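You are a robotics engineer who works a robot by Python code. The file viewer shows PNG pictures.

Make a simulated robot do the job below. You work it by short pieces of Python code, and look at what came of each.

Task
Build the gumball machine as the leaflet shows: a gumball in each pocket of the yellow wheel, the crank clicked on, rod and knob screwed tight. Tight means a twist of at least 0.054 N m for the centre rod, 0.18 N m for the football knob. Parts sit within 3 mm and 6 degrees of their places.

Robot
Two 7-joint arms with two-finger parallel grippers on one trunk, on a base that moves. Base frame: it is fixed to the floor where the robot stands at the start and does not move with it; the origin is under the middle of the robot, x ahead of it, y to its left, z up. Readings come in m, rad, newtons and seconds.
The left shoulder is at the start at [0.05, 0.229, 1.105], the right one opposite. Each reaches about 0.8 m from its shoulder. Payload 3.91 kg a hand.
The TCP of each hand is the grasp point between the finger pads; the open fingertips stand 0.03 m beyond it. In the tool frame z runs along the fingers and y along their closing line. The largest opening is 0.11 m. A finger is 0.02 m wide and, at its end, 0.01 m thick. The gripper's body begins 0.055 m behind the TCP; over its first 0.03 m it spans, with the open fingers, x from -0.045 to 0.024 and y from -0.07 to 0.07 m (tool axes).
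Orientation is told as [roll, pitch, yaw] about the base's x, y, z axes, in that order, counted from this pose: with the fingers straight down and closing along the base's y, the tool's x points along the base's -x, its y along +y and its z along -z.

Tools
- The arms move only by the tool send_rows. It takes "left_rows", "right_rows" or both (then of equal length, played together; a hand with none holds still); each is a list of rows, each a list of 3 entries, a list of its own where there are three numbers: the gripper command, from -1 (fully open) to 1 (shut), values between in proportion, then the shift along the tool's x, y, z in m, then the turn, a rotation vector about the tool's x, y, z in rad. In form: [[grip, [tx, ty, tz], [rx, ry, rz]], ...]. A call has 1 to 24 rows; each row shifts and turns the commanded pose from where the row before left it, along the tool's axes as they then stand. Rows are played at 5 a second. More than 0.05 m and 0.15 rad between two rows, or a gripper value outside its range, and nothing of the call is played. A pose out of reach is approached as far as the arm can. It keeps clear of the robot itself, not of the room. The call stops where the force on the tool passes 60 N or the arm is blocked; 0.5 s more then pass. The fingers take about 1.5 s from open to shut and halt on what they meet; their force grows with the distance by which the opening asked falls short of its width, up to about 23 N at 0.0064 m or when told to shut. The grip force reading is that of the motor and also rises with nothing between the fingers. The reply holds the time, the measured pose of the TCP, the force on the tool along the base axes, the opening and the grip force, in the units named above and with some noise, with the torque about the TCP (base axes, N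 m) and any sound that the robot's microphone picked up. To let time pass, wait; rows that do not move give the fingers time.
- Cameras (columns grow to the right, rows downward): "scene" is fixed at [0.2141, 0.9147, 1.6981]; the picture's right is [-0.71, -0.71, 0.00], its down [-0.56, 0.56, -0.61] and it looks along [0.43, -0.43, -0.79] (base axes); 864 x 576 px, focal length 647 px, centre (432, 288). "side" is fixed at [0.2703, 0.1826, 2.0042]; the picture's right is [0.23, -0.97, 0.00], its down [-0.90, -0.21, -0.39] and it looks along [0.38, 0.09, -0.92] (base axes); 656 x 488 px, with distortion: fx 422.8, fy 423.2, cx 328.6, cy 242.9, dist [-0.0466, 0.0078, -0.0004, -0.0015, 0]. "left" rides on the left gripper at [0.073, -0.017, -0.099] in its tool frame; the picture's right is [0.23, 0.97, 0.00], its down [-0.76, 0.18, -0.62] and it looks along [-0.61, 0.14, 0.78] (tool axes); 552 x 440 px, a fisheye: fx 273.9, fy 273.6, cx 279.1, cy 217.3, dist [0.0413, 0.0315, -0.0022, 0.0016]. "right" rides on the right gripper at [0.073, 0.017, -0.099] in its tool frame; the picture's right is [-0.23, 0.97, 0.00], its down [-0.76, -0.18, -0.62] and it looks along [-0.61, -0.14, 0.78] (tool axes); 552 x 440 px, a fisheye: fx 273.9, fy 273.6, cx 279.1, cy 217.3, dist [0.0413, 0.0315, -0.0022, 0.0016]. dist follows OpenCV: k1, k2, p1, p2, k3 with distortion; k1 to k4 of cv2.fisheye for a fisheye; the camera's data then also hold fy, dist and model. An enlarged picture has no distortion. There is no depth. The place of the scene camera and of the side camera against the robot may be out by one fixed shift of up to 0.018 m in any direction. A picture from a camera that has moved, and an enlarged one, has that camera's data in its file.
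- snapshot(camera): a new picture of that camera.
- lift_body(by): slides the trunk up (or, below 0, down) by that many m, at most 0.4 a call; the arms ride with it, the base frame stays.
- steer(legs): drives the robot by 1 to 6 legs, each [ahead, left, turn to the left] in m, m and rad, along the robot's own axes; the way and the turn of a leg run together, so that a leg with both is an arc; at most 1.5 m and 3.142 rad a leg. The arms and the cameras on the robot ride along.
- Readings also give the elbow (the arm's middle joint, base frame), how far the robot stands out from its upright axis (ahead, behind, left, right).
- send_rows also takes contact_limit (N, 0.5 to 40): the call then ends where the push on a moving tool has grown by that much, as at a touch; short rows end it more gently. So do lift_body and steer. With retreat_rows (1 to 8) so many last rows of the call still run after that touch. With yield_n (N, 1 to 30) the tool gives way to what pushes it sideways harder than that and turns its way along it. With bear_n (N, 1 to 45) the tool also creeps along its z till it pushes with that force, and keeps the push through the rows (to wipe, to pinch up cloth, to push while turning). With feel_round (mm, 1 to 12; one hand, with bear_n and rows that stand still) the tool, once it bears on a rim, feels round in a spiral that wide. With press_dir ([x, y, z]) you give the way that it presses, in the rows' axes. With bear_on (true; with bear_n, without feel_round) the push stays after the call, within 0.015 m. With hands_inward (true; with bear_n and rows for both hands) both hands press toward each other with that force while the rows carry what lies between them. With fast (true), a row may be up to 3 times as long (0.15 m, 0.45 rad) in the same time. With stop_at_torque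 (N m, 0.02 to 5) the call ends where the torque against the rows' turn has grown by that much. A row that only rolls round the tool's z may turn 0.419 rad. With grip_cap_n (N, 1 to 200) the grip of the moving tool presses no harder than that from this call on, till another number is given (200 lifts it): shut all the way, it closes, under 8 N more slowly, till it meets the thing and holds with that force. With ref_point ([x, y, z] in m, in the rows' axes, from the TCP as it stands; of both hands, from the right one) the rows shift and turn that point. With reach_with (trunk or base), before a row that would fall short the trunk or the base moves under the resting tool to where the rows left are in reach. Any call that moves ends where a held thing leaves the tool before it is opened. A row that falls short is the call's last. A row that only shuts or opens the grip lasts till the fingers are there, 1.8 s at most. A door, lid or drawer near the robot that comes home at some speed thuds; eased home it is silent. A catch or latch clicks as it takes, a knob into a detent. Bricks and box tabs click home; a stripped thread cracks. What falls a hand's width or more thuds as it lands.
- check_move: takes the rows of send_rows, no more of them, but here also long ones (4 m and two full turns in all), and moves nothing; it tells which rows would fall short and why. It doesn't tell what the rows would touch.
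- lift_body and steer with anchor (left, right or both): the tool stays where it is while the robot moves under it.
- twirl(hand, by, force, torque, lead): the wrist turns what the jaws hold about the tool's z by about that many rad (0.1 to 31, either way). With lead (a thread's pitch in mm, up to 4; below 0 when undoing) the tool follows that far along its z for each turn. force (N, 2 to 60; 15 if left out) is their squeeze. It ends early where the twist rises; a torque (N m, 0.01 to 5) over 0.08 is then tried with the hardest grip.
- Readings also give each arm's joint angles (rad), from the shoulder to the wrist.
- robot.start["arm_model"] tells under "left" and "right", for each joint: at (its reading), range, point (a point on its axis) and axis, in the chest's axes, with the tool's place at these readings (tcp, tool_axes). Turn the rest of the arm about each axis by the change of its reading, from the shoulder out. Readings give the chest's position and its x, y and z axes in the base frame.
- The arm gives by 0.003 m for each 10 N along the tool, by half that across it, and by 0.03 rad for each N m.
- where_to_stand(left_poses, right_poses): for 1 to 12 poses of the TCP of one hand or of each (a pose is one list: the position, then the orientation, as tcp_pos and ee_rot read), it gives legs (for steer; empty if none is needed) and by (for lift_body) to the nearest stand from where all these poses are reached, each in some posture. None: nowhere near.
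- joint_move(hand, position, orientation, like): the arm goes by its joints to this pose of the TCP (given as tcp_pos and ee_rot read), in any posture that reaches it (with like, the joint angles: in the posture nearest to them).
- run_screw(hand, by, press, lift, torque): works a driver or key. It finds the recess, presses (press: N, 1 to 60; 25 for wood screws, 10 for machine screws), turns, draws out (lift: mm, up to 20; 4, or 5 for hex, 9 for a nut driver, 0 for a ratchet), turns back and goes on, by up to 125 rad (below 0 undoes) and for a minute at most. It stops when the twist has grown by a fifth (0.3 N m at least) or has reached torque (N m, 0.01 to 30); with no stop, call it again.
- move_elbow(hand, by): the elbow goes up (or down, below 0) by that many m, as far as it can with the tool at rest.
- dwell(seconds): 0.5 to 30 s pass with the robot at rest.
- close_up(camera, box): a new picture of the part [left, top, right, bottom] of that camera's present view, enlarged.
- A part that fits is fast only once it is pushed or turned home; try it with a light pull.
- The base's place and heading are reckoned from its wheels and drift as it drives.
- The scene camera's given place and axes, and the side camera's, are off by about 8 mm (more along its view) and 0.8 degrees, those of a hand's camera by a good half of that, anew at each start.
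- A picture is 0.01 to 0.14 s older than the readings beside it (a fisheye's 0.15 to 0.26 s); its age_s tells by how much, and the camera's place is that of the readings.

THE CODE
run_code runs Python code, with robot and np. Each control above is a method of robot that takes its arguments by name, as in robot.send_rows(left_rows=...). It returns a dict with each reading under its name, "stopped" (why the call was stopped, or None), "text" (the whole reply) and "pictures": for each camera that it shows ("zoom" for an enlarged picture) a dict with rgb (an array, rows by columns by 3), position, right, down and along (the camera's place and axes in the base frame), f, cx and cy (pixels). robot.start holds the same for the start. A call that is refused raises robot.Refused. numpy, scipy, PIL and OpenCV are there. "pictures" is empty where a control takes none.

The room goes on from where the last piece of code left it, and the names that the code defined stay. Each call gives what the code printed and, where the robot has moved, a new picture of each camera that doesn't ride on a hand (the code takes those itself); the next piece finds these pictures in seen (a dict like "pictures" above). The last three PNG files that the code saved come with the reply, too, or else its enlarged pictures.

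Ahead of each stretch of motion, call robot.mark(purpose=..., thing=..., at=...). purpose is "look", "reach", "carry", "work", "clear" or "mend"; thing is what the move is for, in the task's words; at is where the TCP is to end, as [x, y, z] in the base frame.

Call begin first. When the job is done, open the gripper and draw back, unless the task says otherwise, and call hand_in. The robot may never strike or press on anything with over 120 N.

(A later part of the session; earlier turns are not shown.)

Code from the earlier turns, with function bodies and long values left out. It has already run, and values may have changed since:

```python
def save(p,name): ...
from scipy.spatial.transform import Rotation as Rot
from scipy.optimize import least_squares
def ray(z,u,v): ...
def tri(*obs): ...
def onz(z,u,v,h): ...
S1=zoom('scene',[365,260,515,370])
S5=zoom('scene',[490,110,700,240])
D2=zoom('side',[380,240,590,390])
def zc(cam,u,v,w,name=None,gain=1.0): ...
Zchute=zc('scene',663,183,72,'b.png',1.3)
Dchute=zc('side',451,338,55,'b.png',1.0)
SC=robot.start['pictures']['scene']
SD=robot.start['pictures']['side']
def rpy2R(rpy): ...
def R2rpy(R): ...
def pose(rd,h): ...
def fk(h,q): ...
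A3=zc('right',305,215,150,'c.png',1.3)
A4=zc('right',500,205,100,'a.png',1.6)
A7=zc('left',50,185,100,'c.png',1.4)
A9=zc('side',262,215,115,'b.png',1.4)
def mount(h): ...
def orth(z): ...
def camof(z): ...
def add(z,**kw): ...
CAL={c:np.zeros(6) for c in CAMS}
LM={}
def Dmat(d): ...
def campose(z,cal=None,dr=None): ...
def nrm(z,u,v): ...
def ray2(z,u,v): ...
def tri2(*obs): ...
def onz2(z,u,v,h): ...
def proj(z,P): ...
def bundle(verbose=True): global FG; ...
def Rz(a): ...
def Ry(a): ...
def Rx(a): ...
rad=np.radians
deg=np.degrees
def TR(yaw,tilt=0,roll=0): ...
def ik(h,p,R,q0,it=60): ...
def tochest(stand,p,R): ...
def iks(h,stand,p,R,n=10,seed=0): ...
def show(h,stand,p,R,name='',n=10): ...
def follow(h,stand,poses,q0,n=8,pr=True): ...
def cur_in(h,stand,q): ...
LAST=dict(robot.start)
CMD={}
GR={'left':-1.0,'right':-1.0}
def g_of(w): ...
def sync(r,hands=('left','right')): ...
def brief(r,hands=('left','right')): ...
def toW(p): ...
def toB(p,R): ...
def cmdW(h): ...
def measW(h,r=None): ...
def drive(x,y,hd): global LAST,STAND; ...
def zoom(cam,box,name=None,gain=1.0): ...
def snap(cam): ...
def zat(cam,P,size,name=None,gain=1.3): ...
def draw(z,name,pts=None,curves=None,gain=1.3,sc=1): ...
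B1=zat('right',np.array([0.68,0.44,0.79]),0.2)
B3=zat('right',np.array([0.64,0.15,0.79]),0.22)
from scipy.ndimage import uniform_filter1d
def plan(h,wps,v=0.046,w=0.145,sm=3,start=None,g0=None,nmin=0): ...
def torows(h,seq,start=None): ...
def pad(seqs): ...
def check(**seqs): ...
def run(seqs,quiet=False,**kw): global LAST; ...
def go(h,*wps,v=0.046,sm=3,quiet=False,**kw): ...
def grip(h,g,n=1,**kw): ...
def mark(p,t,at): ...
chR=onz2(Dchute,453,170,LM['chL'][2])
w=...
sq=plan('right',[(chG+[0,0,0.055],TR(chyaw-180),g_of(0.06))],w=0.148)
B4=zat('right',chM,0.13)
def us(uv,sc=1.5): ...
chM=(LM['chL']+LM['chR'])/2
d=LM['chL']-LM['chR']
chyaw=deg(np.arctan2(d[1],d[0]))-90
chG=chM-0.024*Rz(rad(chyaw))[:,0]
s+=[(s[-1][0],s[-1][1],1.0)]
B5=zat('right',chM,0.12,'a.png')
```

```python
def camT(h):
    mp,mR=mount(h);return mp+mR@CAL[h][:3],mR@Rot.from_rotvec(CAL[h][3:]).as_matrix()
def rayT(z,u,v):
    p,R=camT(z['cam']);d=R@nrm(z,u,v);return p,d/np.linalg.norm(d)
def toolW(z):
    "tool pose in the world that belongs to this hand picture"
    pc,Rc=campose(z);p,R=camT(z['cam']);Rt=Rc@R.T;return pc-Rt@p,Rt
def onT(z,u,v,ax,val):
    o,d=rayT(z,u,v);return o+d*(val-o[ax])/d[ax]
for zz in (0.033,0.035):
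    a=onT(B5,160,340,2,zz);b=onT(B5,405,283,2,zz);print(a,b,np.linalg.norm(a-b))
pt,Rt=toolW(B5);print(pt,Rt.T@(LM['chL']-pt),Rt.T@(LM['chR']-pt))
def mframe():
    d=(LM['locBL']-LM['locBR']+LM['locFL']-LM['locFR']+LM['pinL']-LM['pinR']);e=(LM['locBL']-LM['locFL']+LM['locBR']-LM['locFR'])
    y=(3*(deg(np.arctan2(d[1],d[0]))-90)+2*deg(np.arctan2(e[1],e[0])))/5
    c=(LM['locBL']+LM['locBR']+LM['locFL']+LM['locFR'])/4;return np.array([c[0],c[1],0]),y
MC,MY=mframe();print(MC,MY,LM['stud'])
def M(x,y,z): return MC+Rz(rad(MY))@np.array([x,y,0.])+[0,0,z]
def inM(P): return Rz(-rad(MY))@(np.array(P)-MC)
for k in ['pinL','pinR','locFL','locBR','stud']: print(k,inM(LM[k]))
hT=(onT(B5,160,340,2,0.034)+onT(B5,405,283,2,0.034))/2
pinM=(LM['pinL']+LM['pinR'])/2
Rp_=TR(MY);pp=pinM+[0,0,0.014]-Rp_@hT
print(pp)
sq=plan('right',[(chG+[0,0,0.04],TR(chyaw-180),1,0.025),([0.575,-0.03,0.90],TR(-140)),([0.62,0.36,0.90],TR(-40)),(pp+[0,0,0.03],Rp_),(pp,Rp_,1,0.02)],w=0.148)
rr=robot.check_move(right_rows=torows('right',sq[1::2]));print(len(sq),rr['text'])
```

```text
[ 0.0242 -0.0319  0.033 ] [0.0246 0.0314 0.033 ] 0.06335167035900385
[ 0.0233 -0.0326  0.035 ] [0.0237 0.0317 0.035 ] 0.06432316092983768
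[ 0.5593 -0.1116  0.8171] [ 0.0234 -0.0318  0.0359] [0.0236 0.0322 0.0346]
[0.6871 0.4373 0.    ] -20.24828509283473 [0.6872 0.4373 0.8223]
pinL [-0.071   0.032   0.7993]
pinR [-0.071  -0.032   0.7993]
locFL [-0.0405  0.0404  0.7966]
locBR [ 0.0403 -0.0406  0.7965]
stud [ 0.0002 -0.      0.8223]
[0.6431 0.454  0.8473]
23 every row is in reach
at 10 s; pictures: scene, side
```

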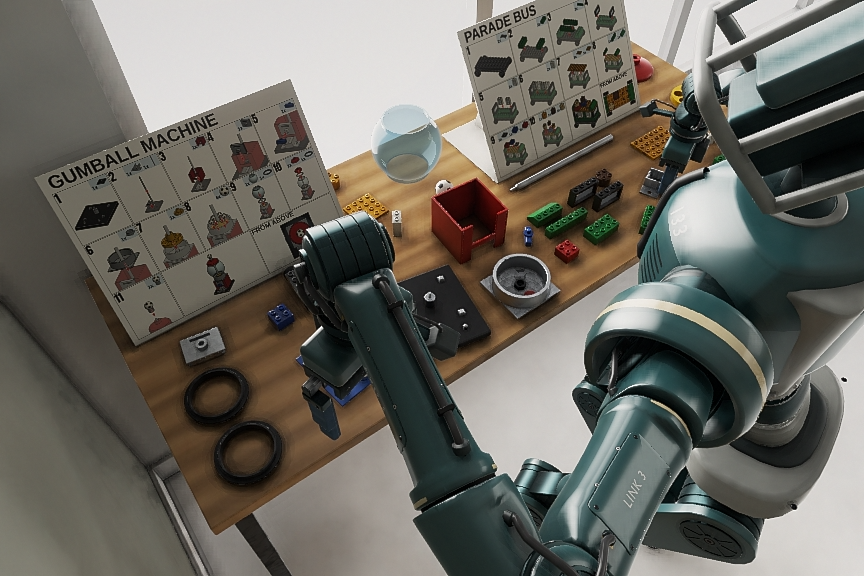

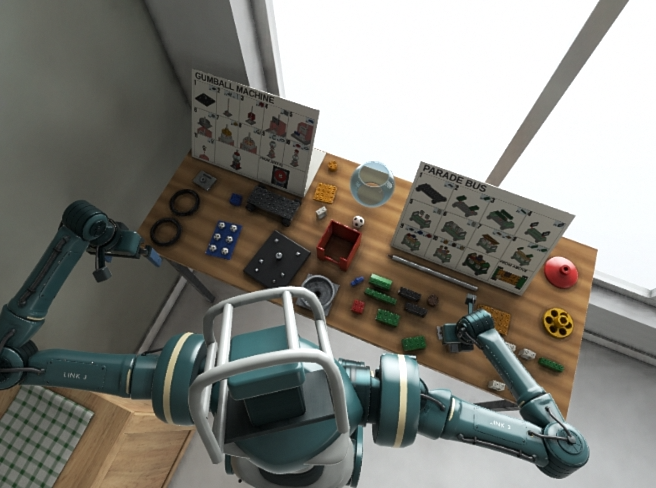

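```python
hT=np.array([0.0236,-0.0003,0.0347])
pp=pinM+[0,0,0.009]-Rp_@hT
sq=plan('right',[(chG+[0,0,0.04],TR(chyaw-180),1,0.025),([0.575,-0.03,0.90],TR(-140)),([0.62,0.36,0.90],TR(-40)),(pp+[0,0,0.03],Rp_),(pp,Rp_,1,0.016)],w=0.148)
mark('carry','chute',pp-[0,0,0.016])
r=run({'right':sq})
B6=zat('right',pinM,0.11);draw(B6,'a.png',LM,sc=1.5)
```

```text
t 15.2 stopped: None
  right W [0.6476 0.4563 0.8416] F [0.5, 1.5, 1.2] T [0.06, 0.01, -0.01] open 0.0352 gf 23.1  dcmd mm [ 4.9  2.3 -1.4] rot [-0.004  0.    -0.003]
     q [1.459, -0.159, -1.674, 1.286, -1.653, 1.463, -1.189] elb [0.6316, 0.1485, 1.0684]
  TEXT: right joints allow a turn about the tool's z of: [4.189, -1.745]
at 15 s; pictures: scene, side, a.png
```

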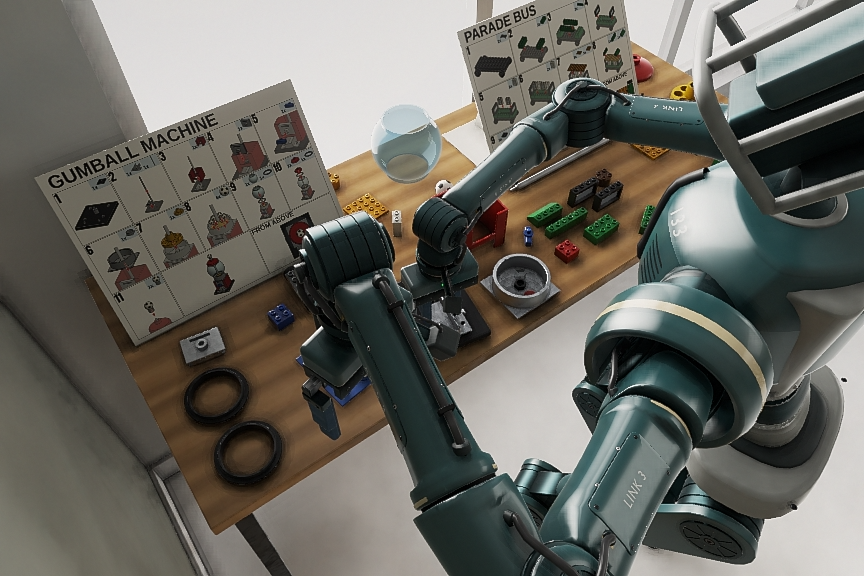

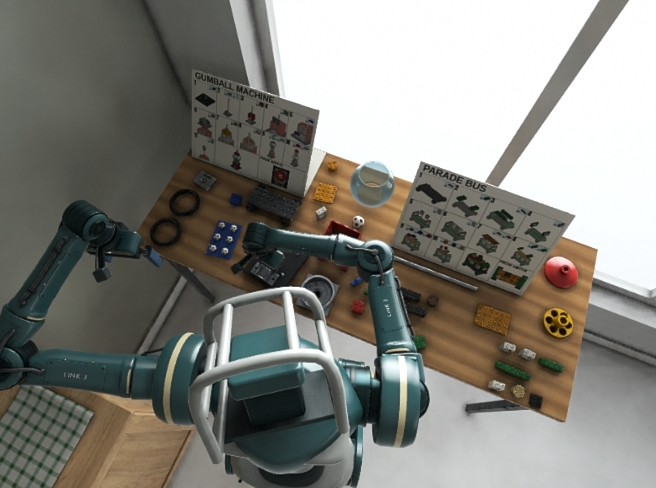

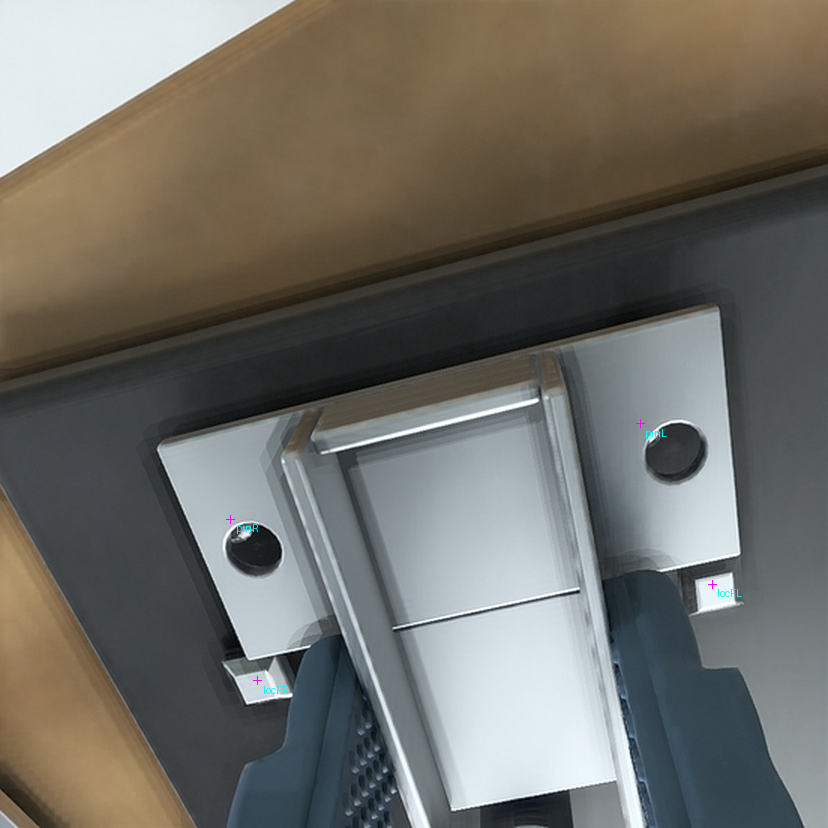

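```python
def fkpose(r,h):
    p,R,_,_=fk(h,r[h+'_joint angles']);C=np.array(r['chest axes']).T;U,_,Vt=np.linalg.svd(C);C=U@Vt
    return C@p+np.array(r['chest position']),C@R
pf,Rf=fkpose(r,'right');pm,Rm=pose(r,'right');pt,Rt=toolW(B6);pb,Rb=toB(pt,Rt)
print(CMD['right'][0],pm,pf,pb);print([Rot.from_matrix(X@CMD['right'][1].T).as_rotvec() for X in (Rm,Rf,Rb)])
print(r['chest position'],r['chest axes'])
for k in range(3):
    z=snap('right');print(z['position'],z['age_s'])
B6=zat('right',pinM,0.11);draw(B6,'a.png',LM,sc=1.5)
```

```text
[0.6404 0.4464 0.8428] [0.6453 0.4487 0.8414] [0.6451 0.4465 0.8421] [0.6441 0.449  0.8428]
[array([-0.0041,  0.0005, -0.0028]), array([-0.005 ,  0.0002, -0.0024]), array([-0.0025,  0.0015, -0.0022])]
[0.262, 0.2606, 1.1033] [[0.9908, 0.1352, 0.0], [-0.1352, 0.9908, 0.0], [0.0, 0.0, 1.0]]
[0.582  0.491  0.9418] 0.206
[0.582  0.491  0.9418] 0.206
[0.582  0.491  0.9418] 0.206
at 15 s; pictures: a.png
```

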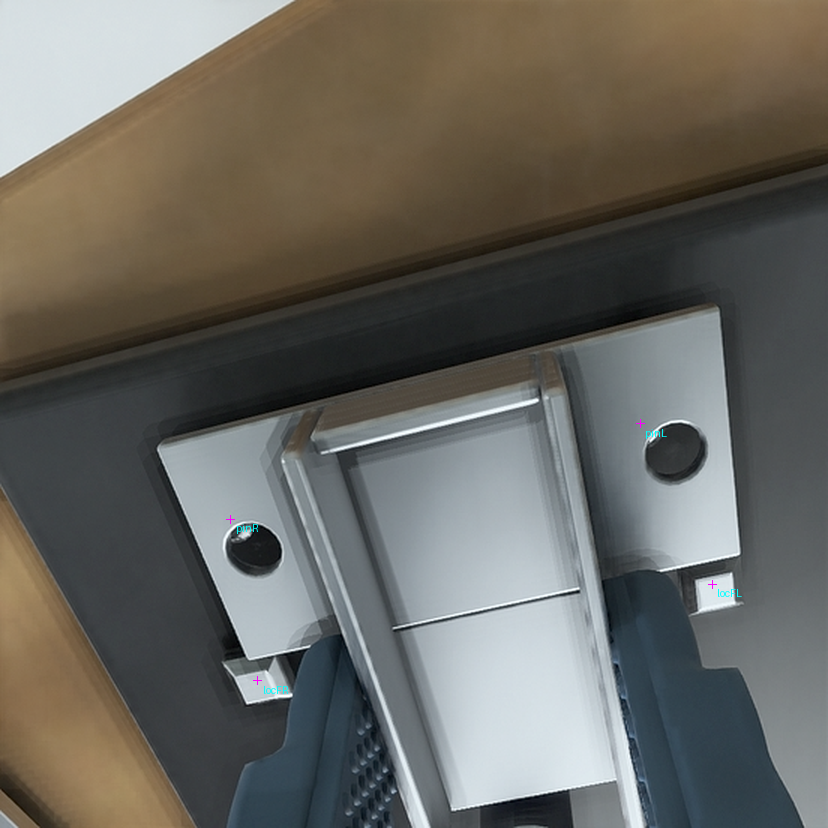

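```python
def fuse(r,h,z=None):
    L=[pose(r,h),fkpose(r,h)];wt=[1,0.5]
    if z is not None: L.append(toB(*toolW(z)));wt.append(1)
    return np.average([l[0] for l in L],axis=0,weights=wt),Rot.from_matrix([l[1] for l in L]).mean(wt).as_matrix()
def sync(r,hands=('left','right')):
    for h in hands: CMD[h]=fuse(r,h,snap(h))
def locate(z,pts,sp=0.0015,sr=0.002):
    "tool pose in the world from landmarks in a hand picture"
    h=z['cam'];p0,R0_=cmdW(h);pc,Rc=camT(h)
    def res(x):
        R=Rot.from_rotvec(x[3:]).as_matrix()@R0_;p=p0+x[:3];o=[]
        for P,uv in pts:
            X=(R@Rc).T@(P-p-R@pc);o+=list((X[:2]/X[2]-nrm(z,*uv)[:2])*X[2]/0.0003)
        return np.r_[o,x[:3]/sp,x[3:]/sr]
    s=least_squares(res,np.zeros(6),x_scale=0.001);print('locate',s.x,'res',np.round(s.fun[:-6],1))
    return p0+s.x[:3],Rot.from_rotvec(s.x[3:]).as_matrix()@R0_
sync(r,['right'])
pt,Rt=locate(B6,[(LM['locFL'],us((715,592))),(LM['locFR'],us((253,685)))])
add(B6,locFL=us((715,592)),locFR=us((253,685)))
a=onT(B6,*us((254,548)),2,0.0347);b=onT(B6,*us((675,451)),2,0.0347);print(a,b,np.linalg.norm(a-b))
print(inM(pt+Rt@a),inM(pt+Rt@b))
CMD['right']=toB(pt,Rt);hT=(a+b)/2
pp=pinM+[0,0,0.005]-Rp_@hT
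r=go('right',(pp,Rp_),v=0.004,sm=1)
B7=zat('right',pinM,0.11);draw(B7,'a.png',LM,sc=1.5)
```

```text
locate [-0.0004  0.0007 -0.0017 -0.0005  0.0002  0.0011] res [-0.5 -1.1  0.5  0.9]
[ 0.0245 -0.0312  0.0347] [0.0246 0.0314 0.0347] 0.06259046365346904
[-0.069 -0.027  0.806] [-0.0691  0.0356  0.8057]
t 16.0 stopped: None
  right W [0.6431 0.4524 0.8407] F [-1.3, 0.0, -0.7] T [0.01, 0.09, 0.03] open 0.0352 gf 23.1  dcmd mm [-0.3 -0.9  1.7] rot [-0.001  0.     0.   ]
     q [1.456, -0.147, -1.677, 1.316, -1.66, 1.456, -1.173] elb [0.6301, 0.1446, 1.0671]
  TEXT: right joints allow a turn about the tool's z of: [4.189, -1.745]
at 16 s; pictures: scene, side, a.png
```

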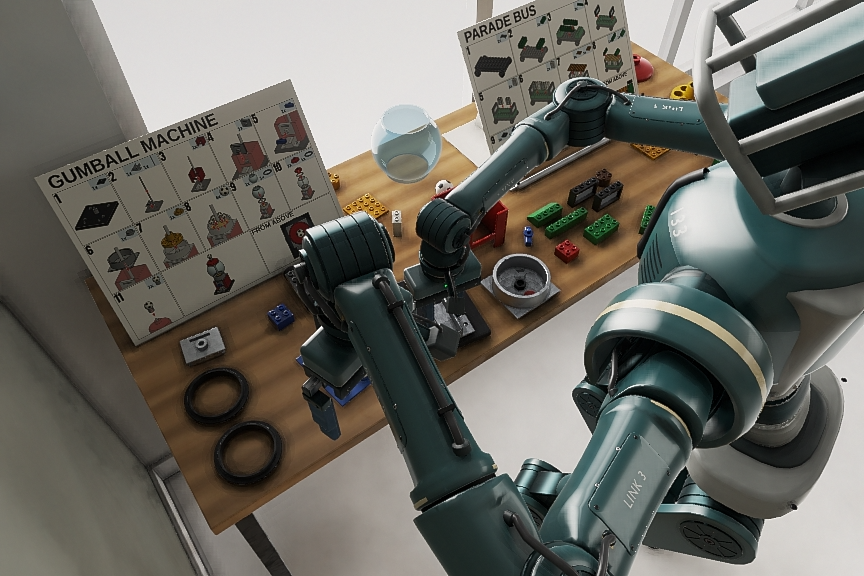

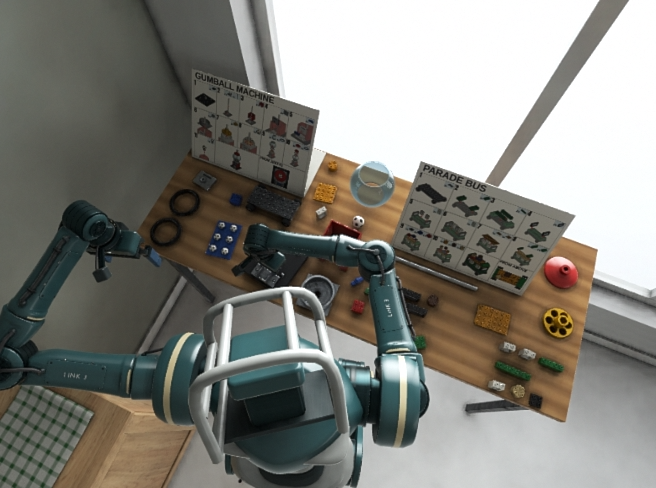

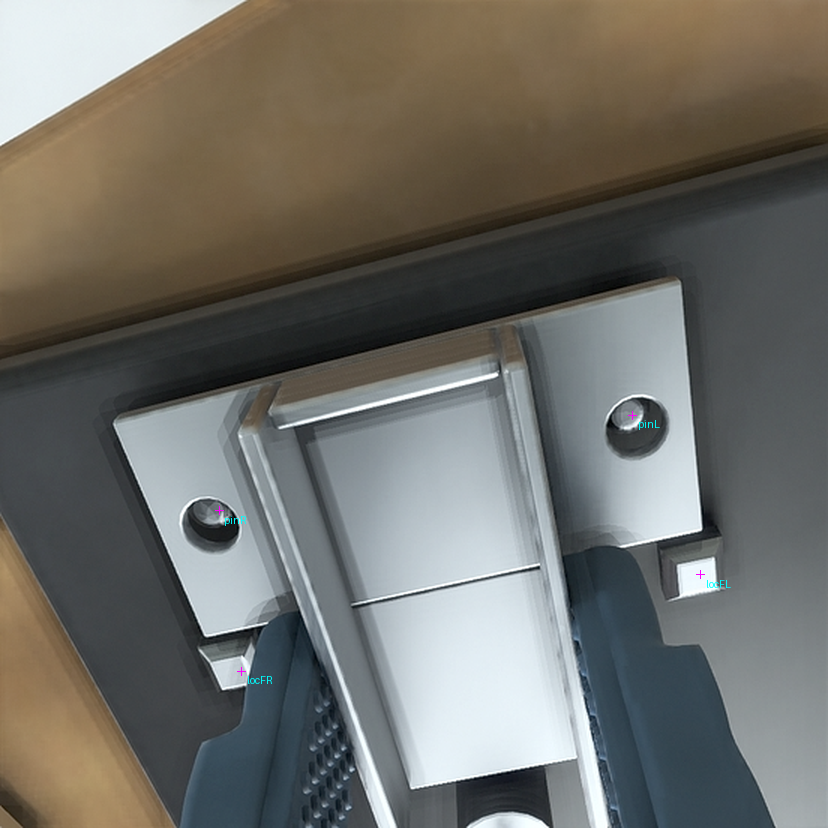

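```python
p,R=cmdW('right')
r=go('right',(p-[0,0,0.016],R),v=0.003,sm=1,contact_limit=5)
B8=zat('right',pinM,0.11,'a.png')
```

```text
t 17.4 stopped: stopped in row 5 (right hand): the force on the tool changed by as much as was asked; the commanded pose now lies on the row's line, as far along as the tool got
  right W [0.6432 0.4529 0.8335] F [0.0, 1.3, -1.7] T [0.04, -0.03, -0.04] open 0.0352 gf 22.8  dcmd mm [-0.2 -0.4 10.5] rot [ 0.004 -0.003 -0.005]
     q [1.445, -0.145, -1.688, 1.318, -1.669, 1.443, -1.168] elb [0.6289, 0.1452, 1.0645]
  TEXT: right joints allow a turn about the tool's z of: [4.189, -1.745] | stopped in row 5 (right hand): the force on the tool changed by as much as was asked; the commanded pose now lies on the row's line, as far along as the tool got
at 17 s; pictures: scene, side, a.png
```

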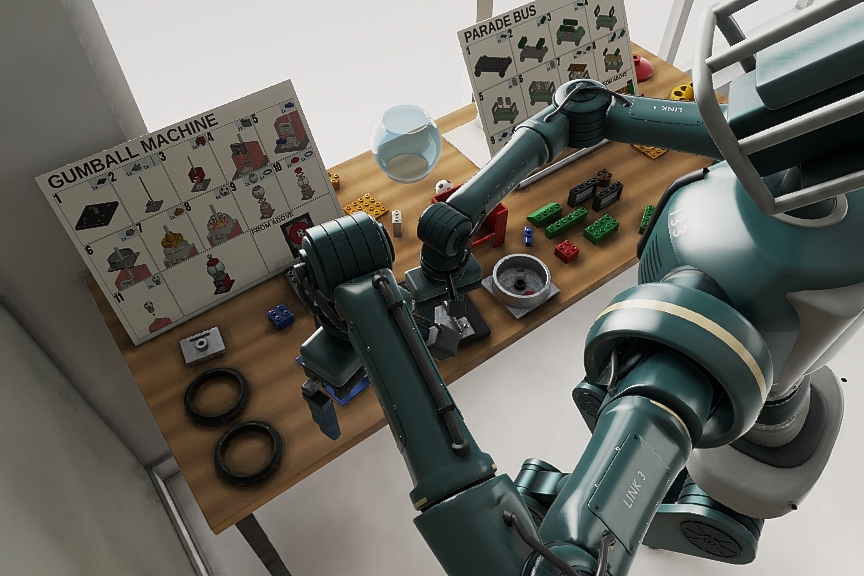

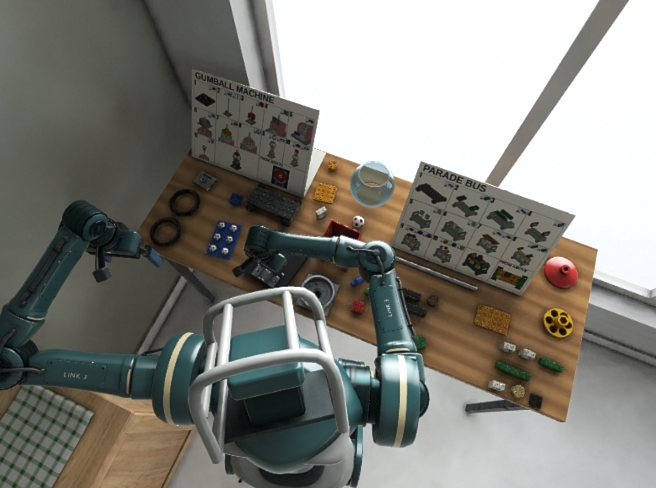

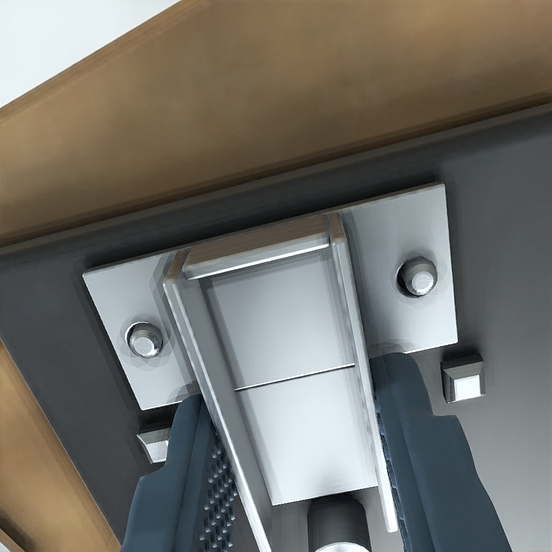

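```python
print('boss top',tri2((S1,379,196),(B1,228,353),(A4,294,323)))
print('plate corners',tri2((S1,110,157),(B1,296,511),(A9,406,332)),tri2((S1,476,25),(B1,28,445),(A9,607,458)))
print('locFL base corner',tri2((S1,298,359),(B8,483,361)),tri2((S1,331,345),(B8,444,403)))
pt,Rt=locate(B8,[(LM['pinR'],(145,344)),(LM['pinL'],(423,281)),(LM['locFL'],(467,387))],sp=0.003)
print('tab top',inM(pt+Rt@hT))
B9=zat('right',LM['pinL'],0.045,'a.png',1.6)
print(r['text'])
```

```text
boss top (array([0.6874, 0.4373, 0.8104]), [0.0007, 0.0003, 0.0004])
plate corners (array([0.7738, 0.4775, 0.7893]), [0.0002, 0.0008, 0.0009]) (array([0.7268, 0.3496, 0.789 ]), [0.0003, 0.0005, 0.0003])
locFL base corner (array([0.6654, 0.4943, 0.7933]), [0.0027, 0.0027]) (array([0.6648, 0.4822, 0.7957]), [0.0013, 0.0013])
locate [-0.0001  0.0005 -0.0017 -0.0003  0.0003  0.001 ] res [-0.   0.9 -0.1  0.   0.2 -1. ]
tab top [-0.0718 -0.0005  0.7976]
time_s: 17.4
left_tcp_pos: [0.5059, 0.7054, 1.0984]
left_ee_rot: [0.001, -0.001, 0.136]
left_wrist_force: [1.2, 0.5, -0.2]
left_wrist_torque: [-0.02, 0.0, 0.02]
left_opening: 0.1099
left_grip_force: 0.1
left_joint angles: [0.325, 1.892, 0.115, 2.018, 2.056, -1.824, 0.475]
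left_elbow: [0.2247, 0.7848, 1.2043]
right_tcp_pos: [0.6409, 0.4453, 0.8333]
right_ee_rot: [0.005, -0.001, -0.364]
right_wrist_force: [0.0, 1.3, -1.7]
right_wrist_torque: [0.04, -0.03, -0.04]
right_opening: 0.0352
right_grip_force: 22.8
right_joint angles: [1.445, -0.145, -1.688, 1.318, -1.669, 1.443, -1.168]
right_elbow: [0.6289, 0.1452, 1.0645]
right joints allow a turn about the tool's z of: [4.189, -1.745]
trunk travel left (down, up): [-0.324, 0.179]
robot x, y, heading: [0.2623, 0.2584, 0.138]
stands out: [0.448, 0.295, 0.592, 0.295]
chest position: [0.2622, 0.2608, 1.1032]
chest axes: [[0.9908, 0.1352, -0.0002], [-0.1352, 0.9908, -0.0002], [0.0001, 0.0002, 1.0]]
stopped in row 5 (right hand): the force on the tool changed by as much as was asked; the commanded pose now lies on the row's line, as far along as the tool got
at 17 s; pictures: a.png
```

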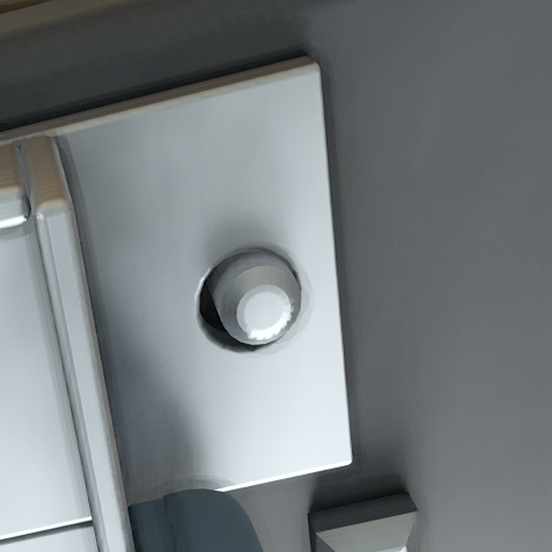

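```python
p,R=cmdW('right')
r=go('right',(p+[0.0003,0.0003,-0.006],R),v=0.001,sm=1,contact_limit=8)
B8=zat('right',pinM,0.11,'a.png')
```

```text
t 19.8 stopped: stopped in row 7 (right hand): the force on the tool changed by as much as was asked; the commanded pose now lies on the row's line, as far along as the tool got
  right W [0.643  0.4513 0.8326] F [2.3, 1.6, -0.4] T [0.06, -0.06, 0.01] open 0.0352 gf 23.2  dcmd mm [ 0.1 -1.4  4.5] rot [ 0.002  0.002 -0.   ]
     q [1.442, -0.141, -1.689, 1.316, -1.67, 1.438, -1.171] elb [0.6337, 0.1454, 1.0626]
  TEXT: right joints allow a turn about the tool's z of: [4.189, -1.745] | stopped in row 7 (right hand): the force on the tool changed by as much as was asked; the commanded pose now lies on the row's line, as far along as the tool got
at 20 s; pictures: scene, side, a.png
```

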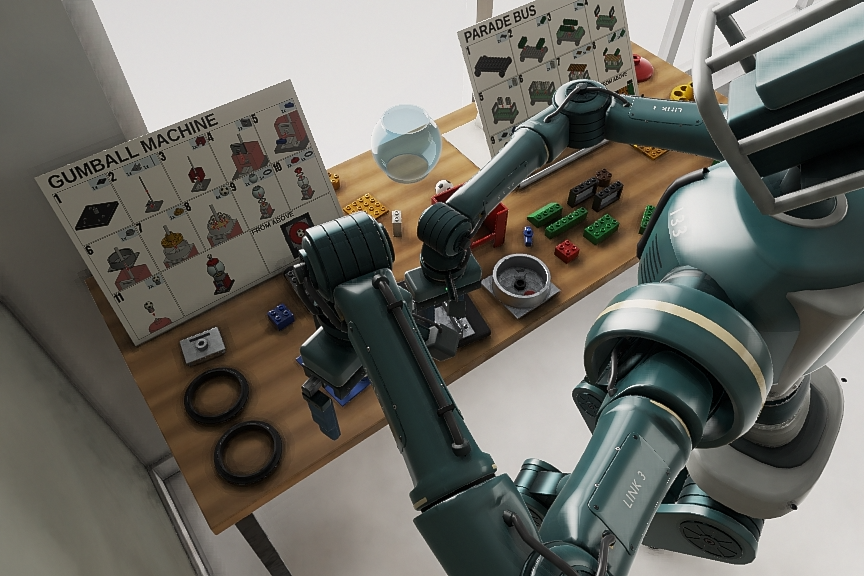

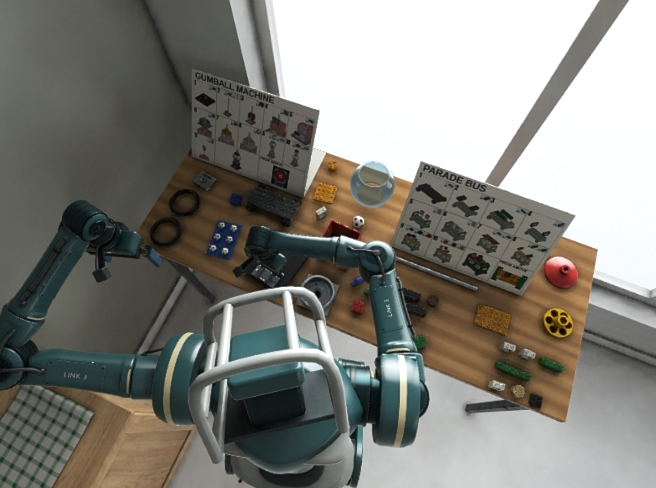

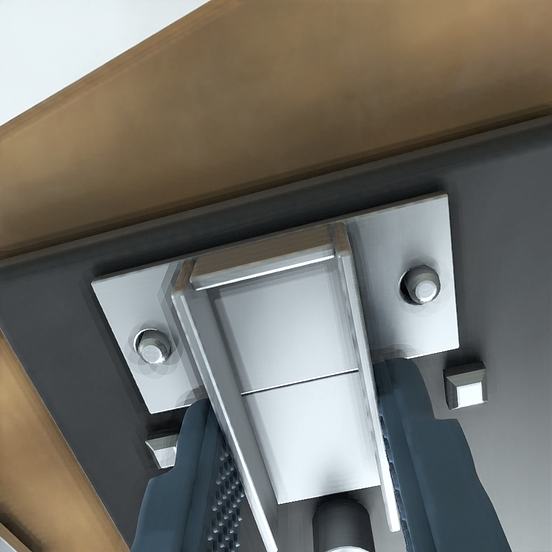

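```python
rodT=tri2((S5,85,351),(D2,22,59),(A3,447,477),(B3,391,547));rodF=tri2((S5,501,130),(D2,298,161),(A7,200,433));print(rodT,rodF)
rodS=tri2((S5,112,337),(A3,420,478),(B3,364,544));print(rodS)
rodT=rodT[0];rodF=rodF[0];u=rodT-rodF;print(np.linalg.norm(u),deg(np.arctan2(u[1],u[0])))
a=onz2(A3,250,473,rodT[2]);o,d1=ray2(A3,250,474);o,d2=ray2(A3,251,497);print('dia',np.linalg.norm(d1-d2)*np.linalg.norm(a-o))
print('leaflet',tri2((S5,31,321),(D2,31,31)),tri2((S5,619,19),(D2,433,182)),tri2((SC,457,32),(SD,421,162)))
Zs=zc('side',393,258,40,'a.png');Ze=zc('side',473,289,40,'b.png')
draw(Zs,'a.png',{'T':rodT,'S':rodS[0]});draw(Ze,'b.png',{'F':rodF})
```

```text
(array([0.7751, 0.1172, 0.7835]), [0.0006, 0.0013, 0.0003, 0.0012]) (array([ 0.729 , -0.1664,  0.7843]), [0.0013, 0.0008, 0.0006])
(array([0.7712, 0.1018, 0.7851]), [0.0006, 0.0007, 0.0003])
0.28726926536899877 80.75566570773589
dia 0.01239524081291732
leaflet (array([0.8104, 0.1138, 0.7779]), [0.0016, 0.0016]) (array([ 0.7412, -0.3001,  0.7768]), [0.0005, 0.0005]) (array([0.9561, 0.0906, 1.0408]), [0.0013, 0.0013])
at 20 s; pictures: a.png, b.png
```

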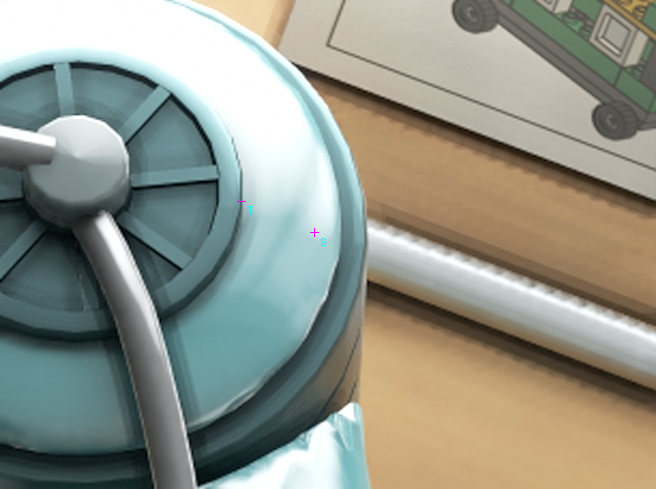

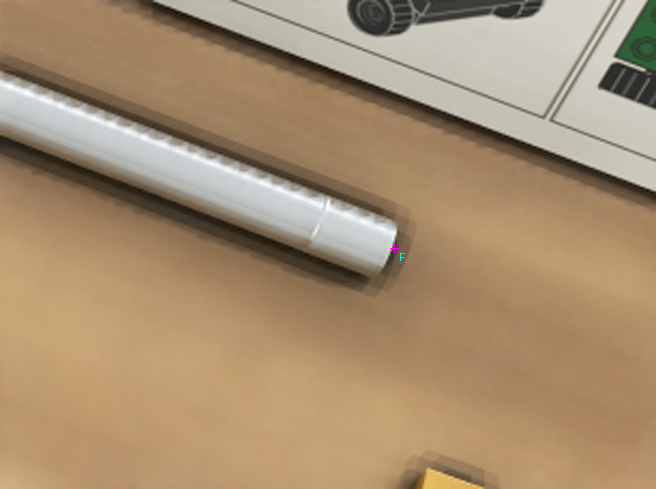

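```python
ru=np.array([u[0],u[1],0]);ru/=np.linalg.norm(ru);ryaw=deg(np.arctan2(ru[1],ru[0]))
rG=rodF+0.138*ru;rG[2]=0.8090
p,R=cmdW('right')
mark('clear','chute',p+[0,0,0.06])
r=grip('right',g_of(0.046),quiet=True)
sq=plan('right',[(p+[0,0,0.05],R,g_of(0.046),0.025),(p+[0.005,-0.08,0.10],TR(-35),g_of(0.04)),(rG+[-0.035,0.05,0.11],TR(ryaw-175),g_of(0.032)),(rG+[0,0,0.035],TR(ryaw-180),g_of(0.032),0.03)])
mark('reach','centre rod',rG)
r=run({'right':sq});sync(r,['right'])
B10=zat('right',rG-[0,0,0.026]+0.02*ru,0.14);draw(B10,'a.png',LM,[np.linspace(rodF,rodT,200)],sc=1.5)
zat('scene',M(-0.04,0,0.79),0.2,'b.png')
```

```text
t 24.4 stopped: None
  right W [ 0.75   -0.0291  0.844 ] F [-0.2, 0.2, 0.0] T [0.04, -0.01, -0.04] open 0.0327 gf 0.0  dcmd mm [-1.1  1.1 -0. ] rot [0.002 0.001 0.004]
     q [1.422, 1.192, -1.607, 1.772, -1.66, 1.41, -0.684] elb [0.5114, -0.2177, 1.0814]
  TEXT: right joints allow a turn about the tool's z of: [3.665, -2.269]
at 24 s; pictures: scene, side, a.png, b.png
```

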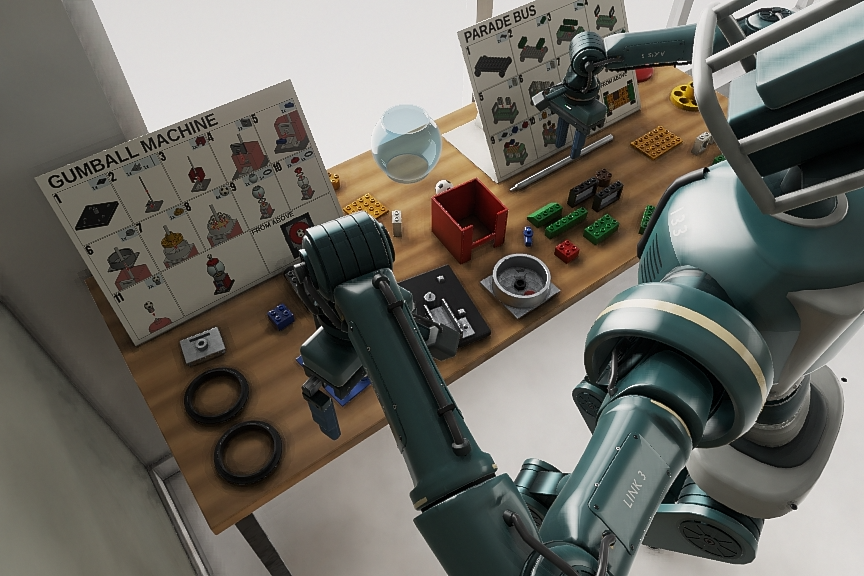

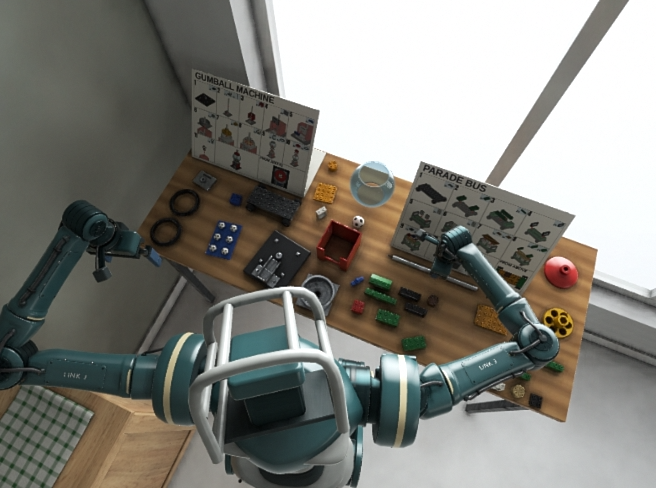

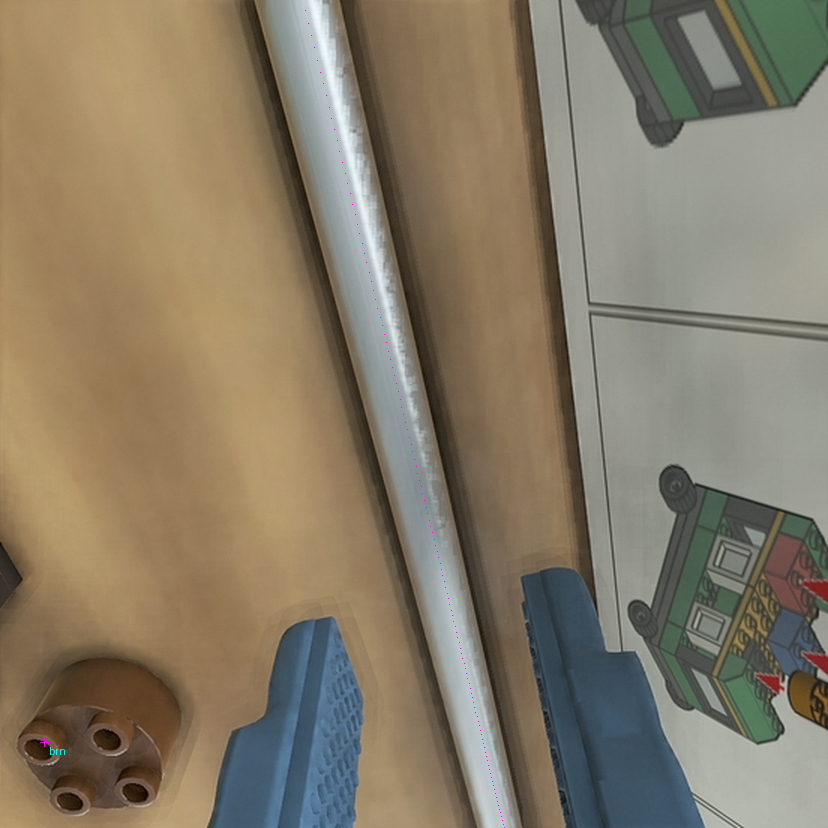

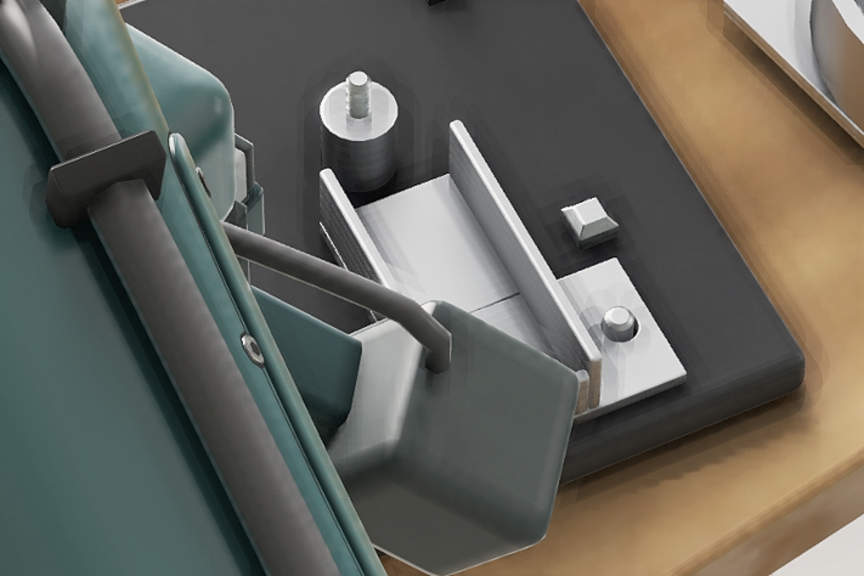

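```python
add(B10,brn=us((39,748)))
s=plan('right',[(rG,TR(ryaw-180),g_of(0.028))],v=0.01)
r=run({'right':s},contact_limit=6)
if not r['stopped']:
    r=grip('right',1.0)
sync(r,['right'])
B11=zat('right',rG-[0,0,0.026],0.08,'a.png')
zat('scene',LM['stud'],0.04,'b.png');zat('scene',rodT,0.04,'c.png')
```

```text
t 26.3 stopped: None
  right W [ 0.7516 -0.0306  0.8113] F [0.0, -0.2, 0.5] T [-0.01, -0.01, 0.03] open 0.0279 gf 0.0  dcmd mm [ 0.5 -0.4  2.3] rot [-0.002 -0.003  0.003]
     q [1.358, 1.169, -1.63, 1.735, -1.702, 1.333, -0.688] elb [0.5157, -0.2099, 1.0727]
  TEXT: right joints allow a turn about the tool's z of: [3.665, -2.269]
t 26.8 stopped: None
  right W [ 0.7521 -0.032   0.8104] F [-1.2, -0.1, 0.4] T [0.0, 0.08, -0.03] open 0.0115 gf 23.2  dcmd mm [ 0.9 -1.8  1.4] rot [-0.002 -0.001  0.003]
     q [1.358, 1.169, -1.63, 1.735, -1.702, 1.335, -0.686] elb [0.5157, -0.2099, 1.0727]
  TEXT: right joints allow a turn about the tool's z of: [3.665, -2.269]
at 27 s; pictures: scene, side, a.png, b.png, c.png
```

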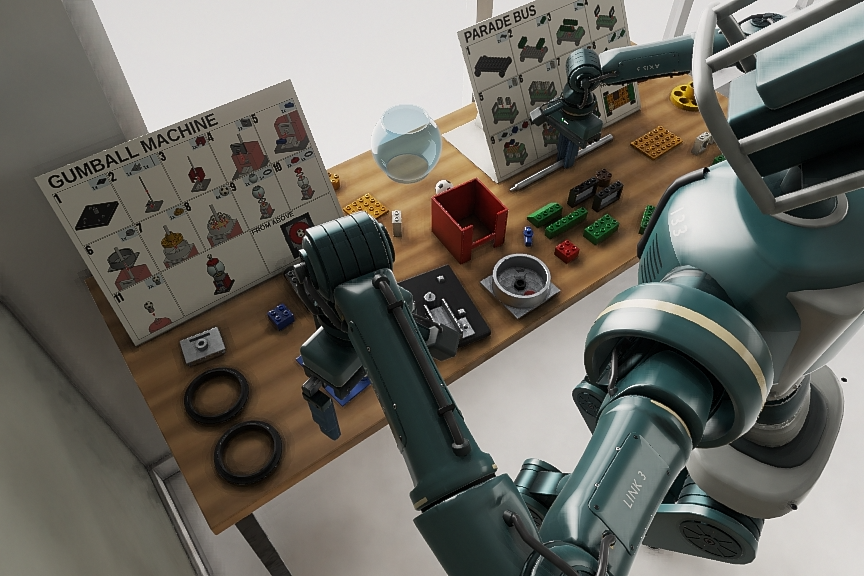

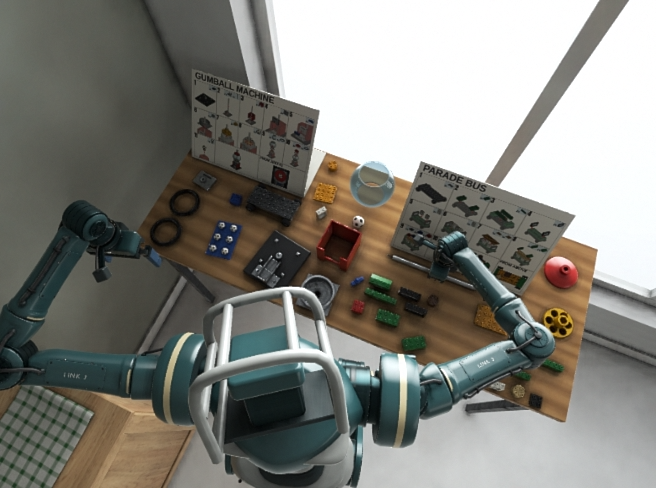

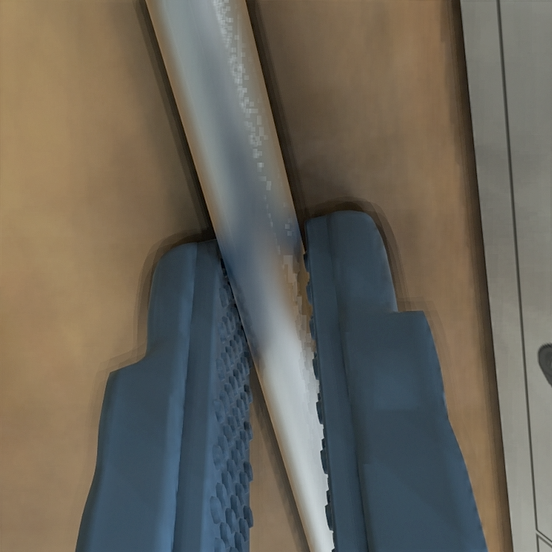

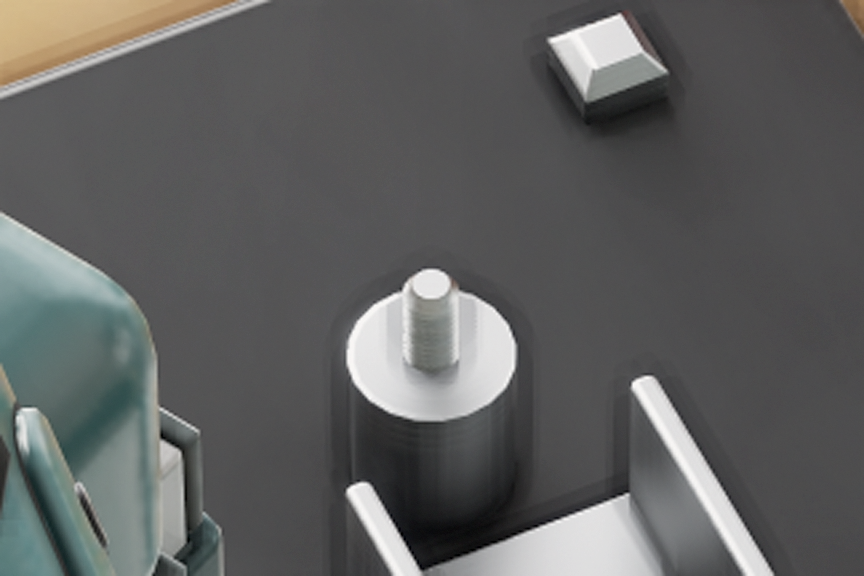

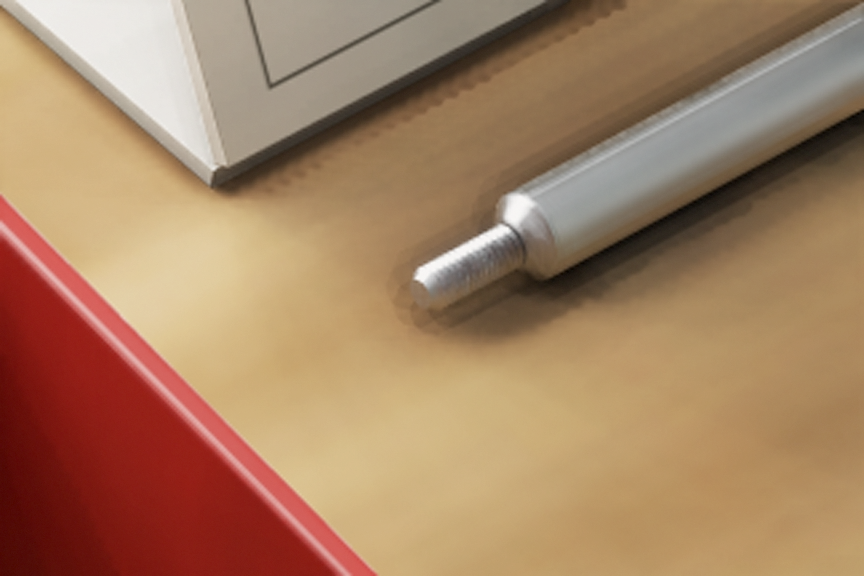

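```python
pt,Rt=cmdW('right')
rodF_T=Rt.T@(np.array([rodF[0],rodF[1],0.7832])-pt);rodF_T[1]=0;print(rodF_T)
stud=LM['stud'].copy()
def rodpose(az,zb):
    R=TR(az,90,180);return np.array([stud[0],stud[1],zb])-R@rodF_T,R
res_={}
for az in (95,85,70):
    pe,Re=rodpose(az,stud[2]+0.010)
    sq=plan('right',[(pt+[-0.005,0,0.04],Rt,1,0.02),([0.715,0.02,0.93],TR(ryaw,15,180)),([0.675,0.22,1.04],TR((az+ryaw)/2,70,180)),(pe+[0,-0.02,0.05],Re),(pe,Re,1,0.02)],w=0.13)
    t=robot.check_move(right_rows=torows('right',sq[(len(sq)+1)%2::2]))['text'];print(az,len(sq),t);res_[az]=(sq,t,pe)
az=next(a for a in res_ if 'every row' in res_[a][1]);sq,_,pe=res_[az]
mark('carry','centre rod',pe-[0,0,0.013])
r=run({'right':sq});sync(r,['right'])
C1=zat('scene',stud+[0,0,0.01],0.1,'a.png');C2=zat('side',stud+[0,0,0.01],0.1,'b.png')
```

```text
[-0.1369  0.      0.0277]
95 21 every row is in reach
85 20 every row is in reach
70 21 every row is in reach
t 28.8 stopped: stopped in row 8 (right hand): the held thing left the tool; the commanded pose is now the measured one
  right W [0.7121 0.0482 0.9424] F [-0.6, -0.2, 0.3] T [0.01, 0.0, 0.0] open 0.0 gf 18.8  dcmd mm [  20.4 -361.6  -26.8] rot [-1.2    0.045 -0.206]
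     q [1.473, 1.307, -1.417, 2.009, -1.36, 1.328, -0.599] elb [0.4814, -0.2375, 1.0998]
  TEXT: right joints allow a turn about the tool's z of: [3.491, -2.269] | stopped in row 8 (right hand): the held thing left the tool; the commanded pose is now the measured one
at 29 s; pictures: scene, side, a.png, b.png
```

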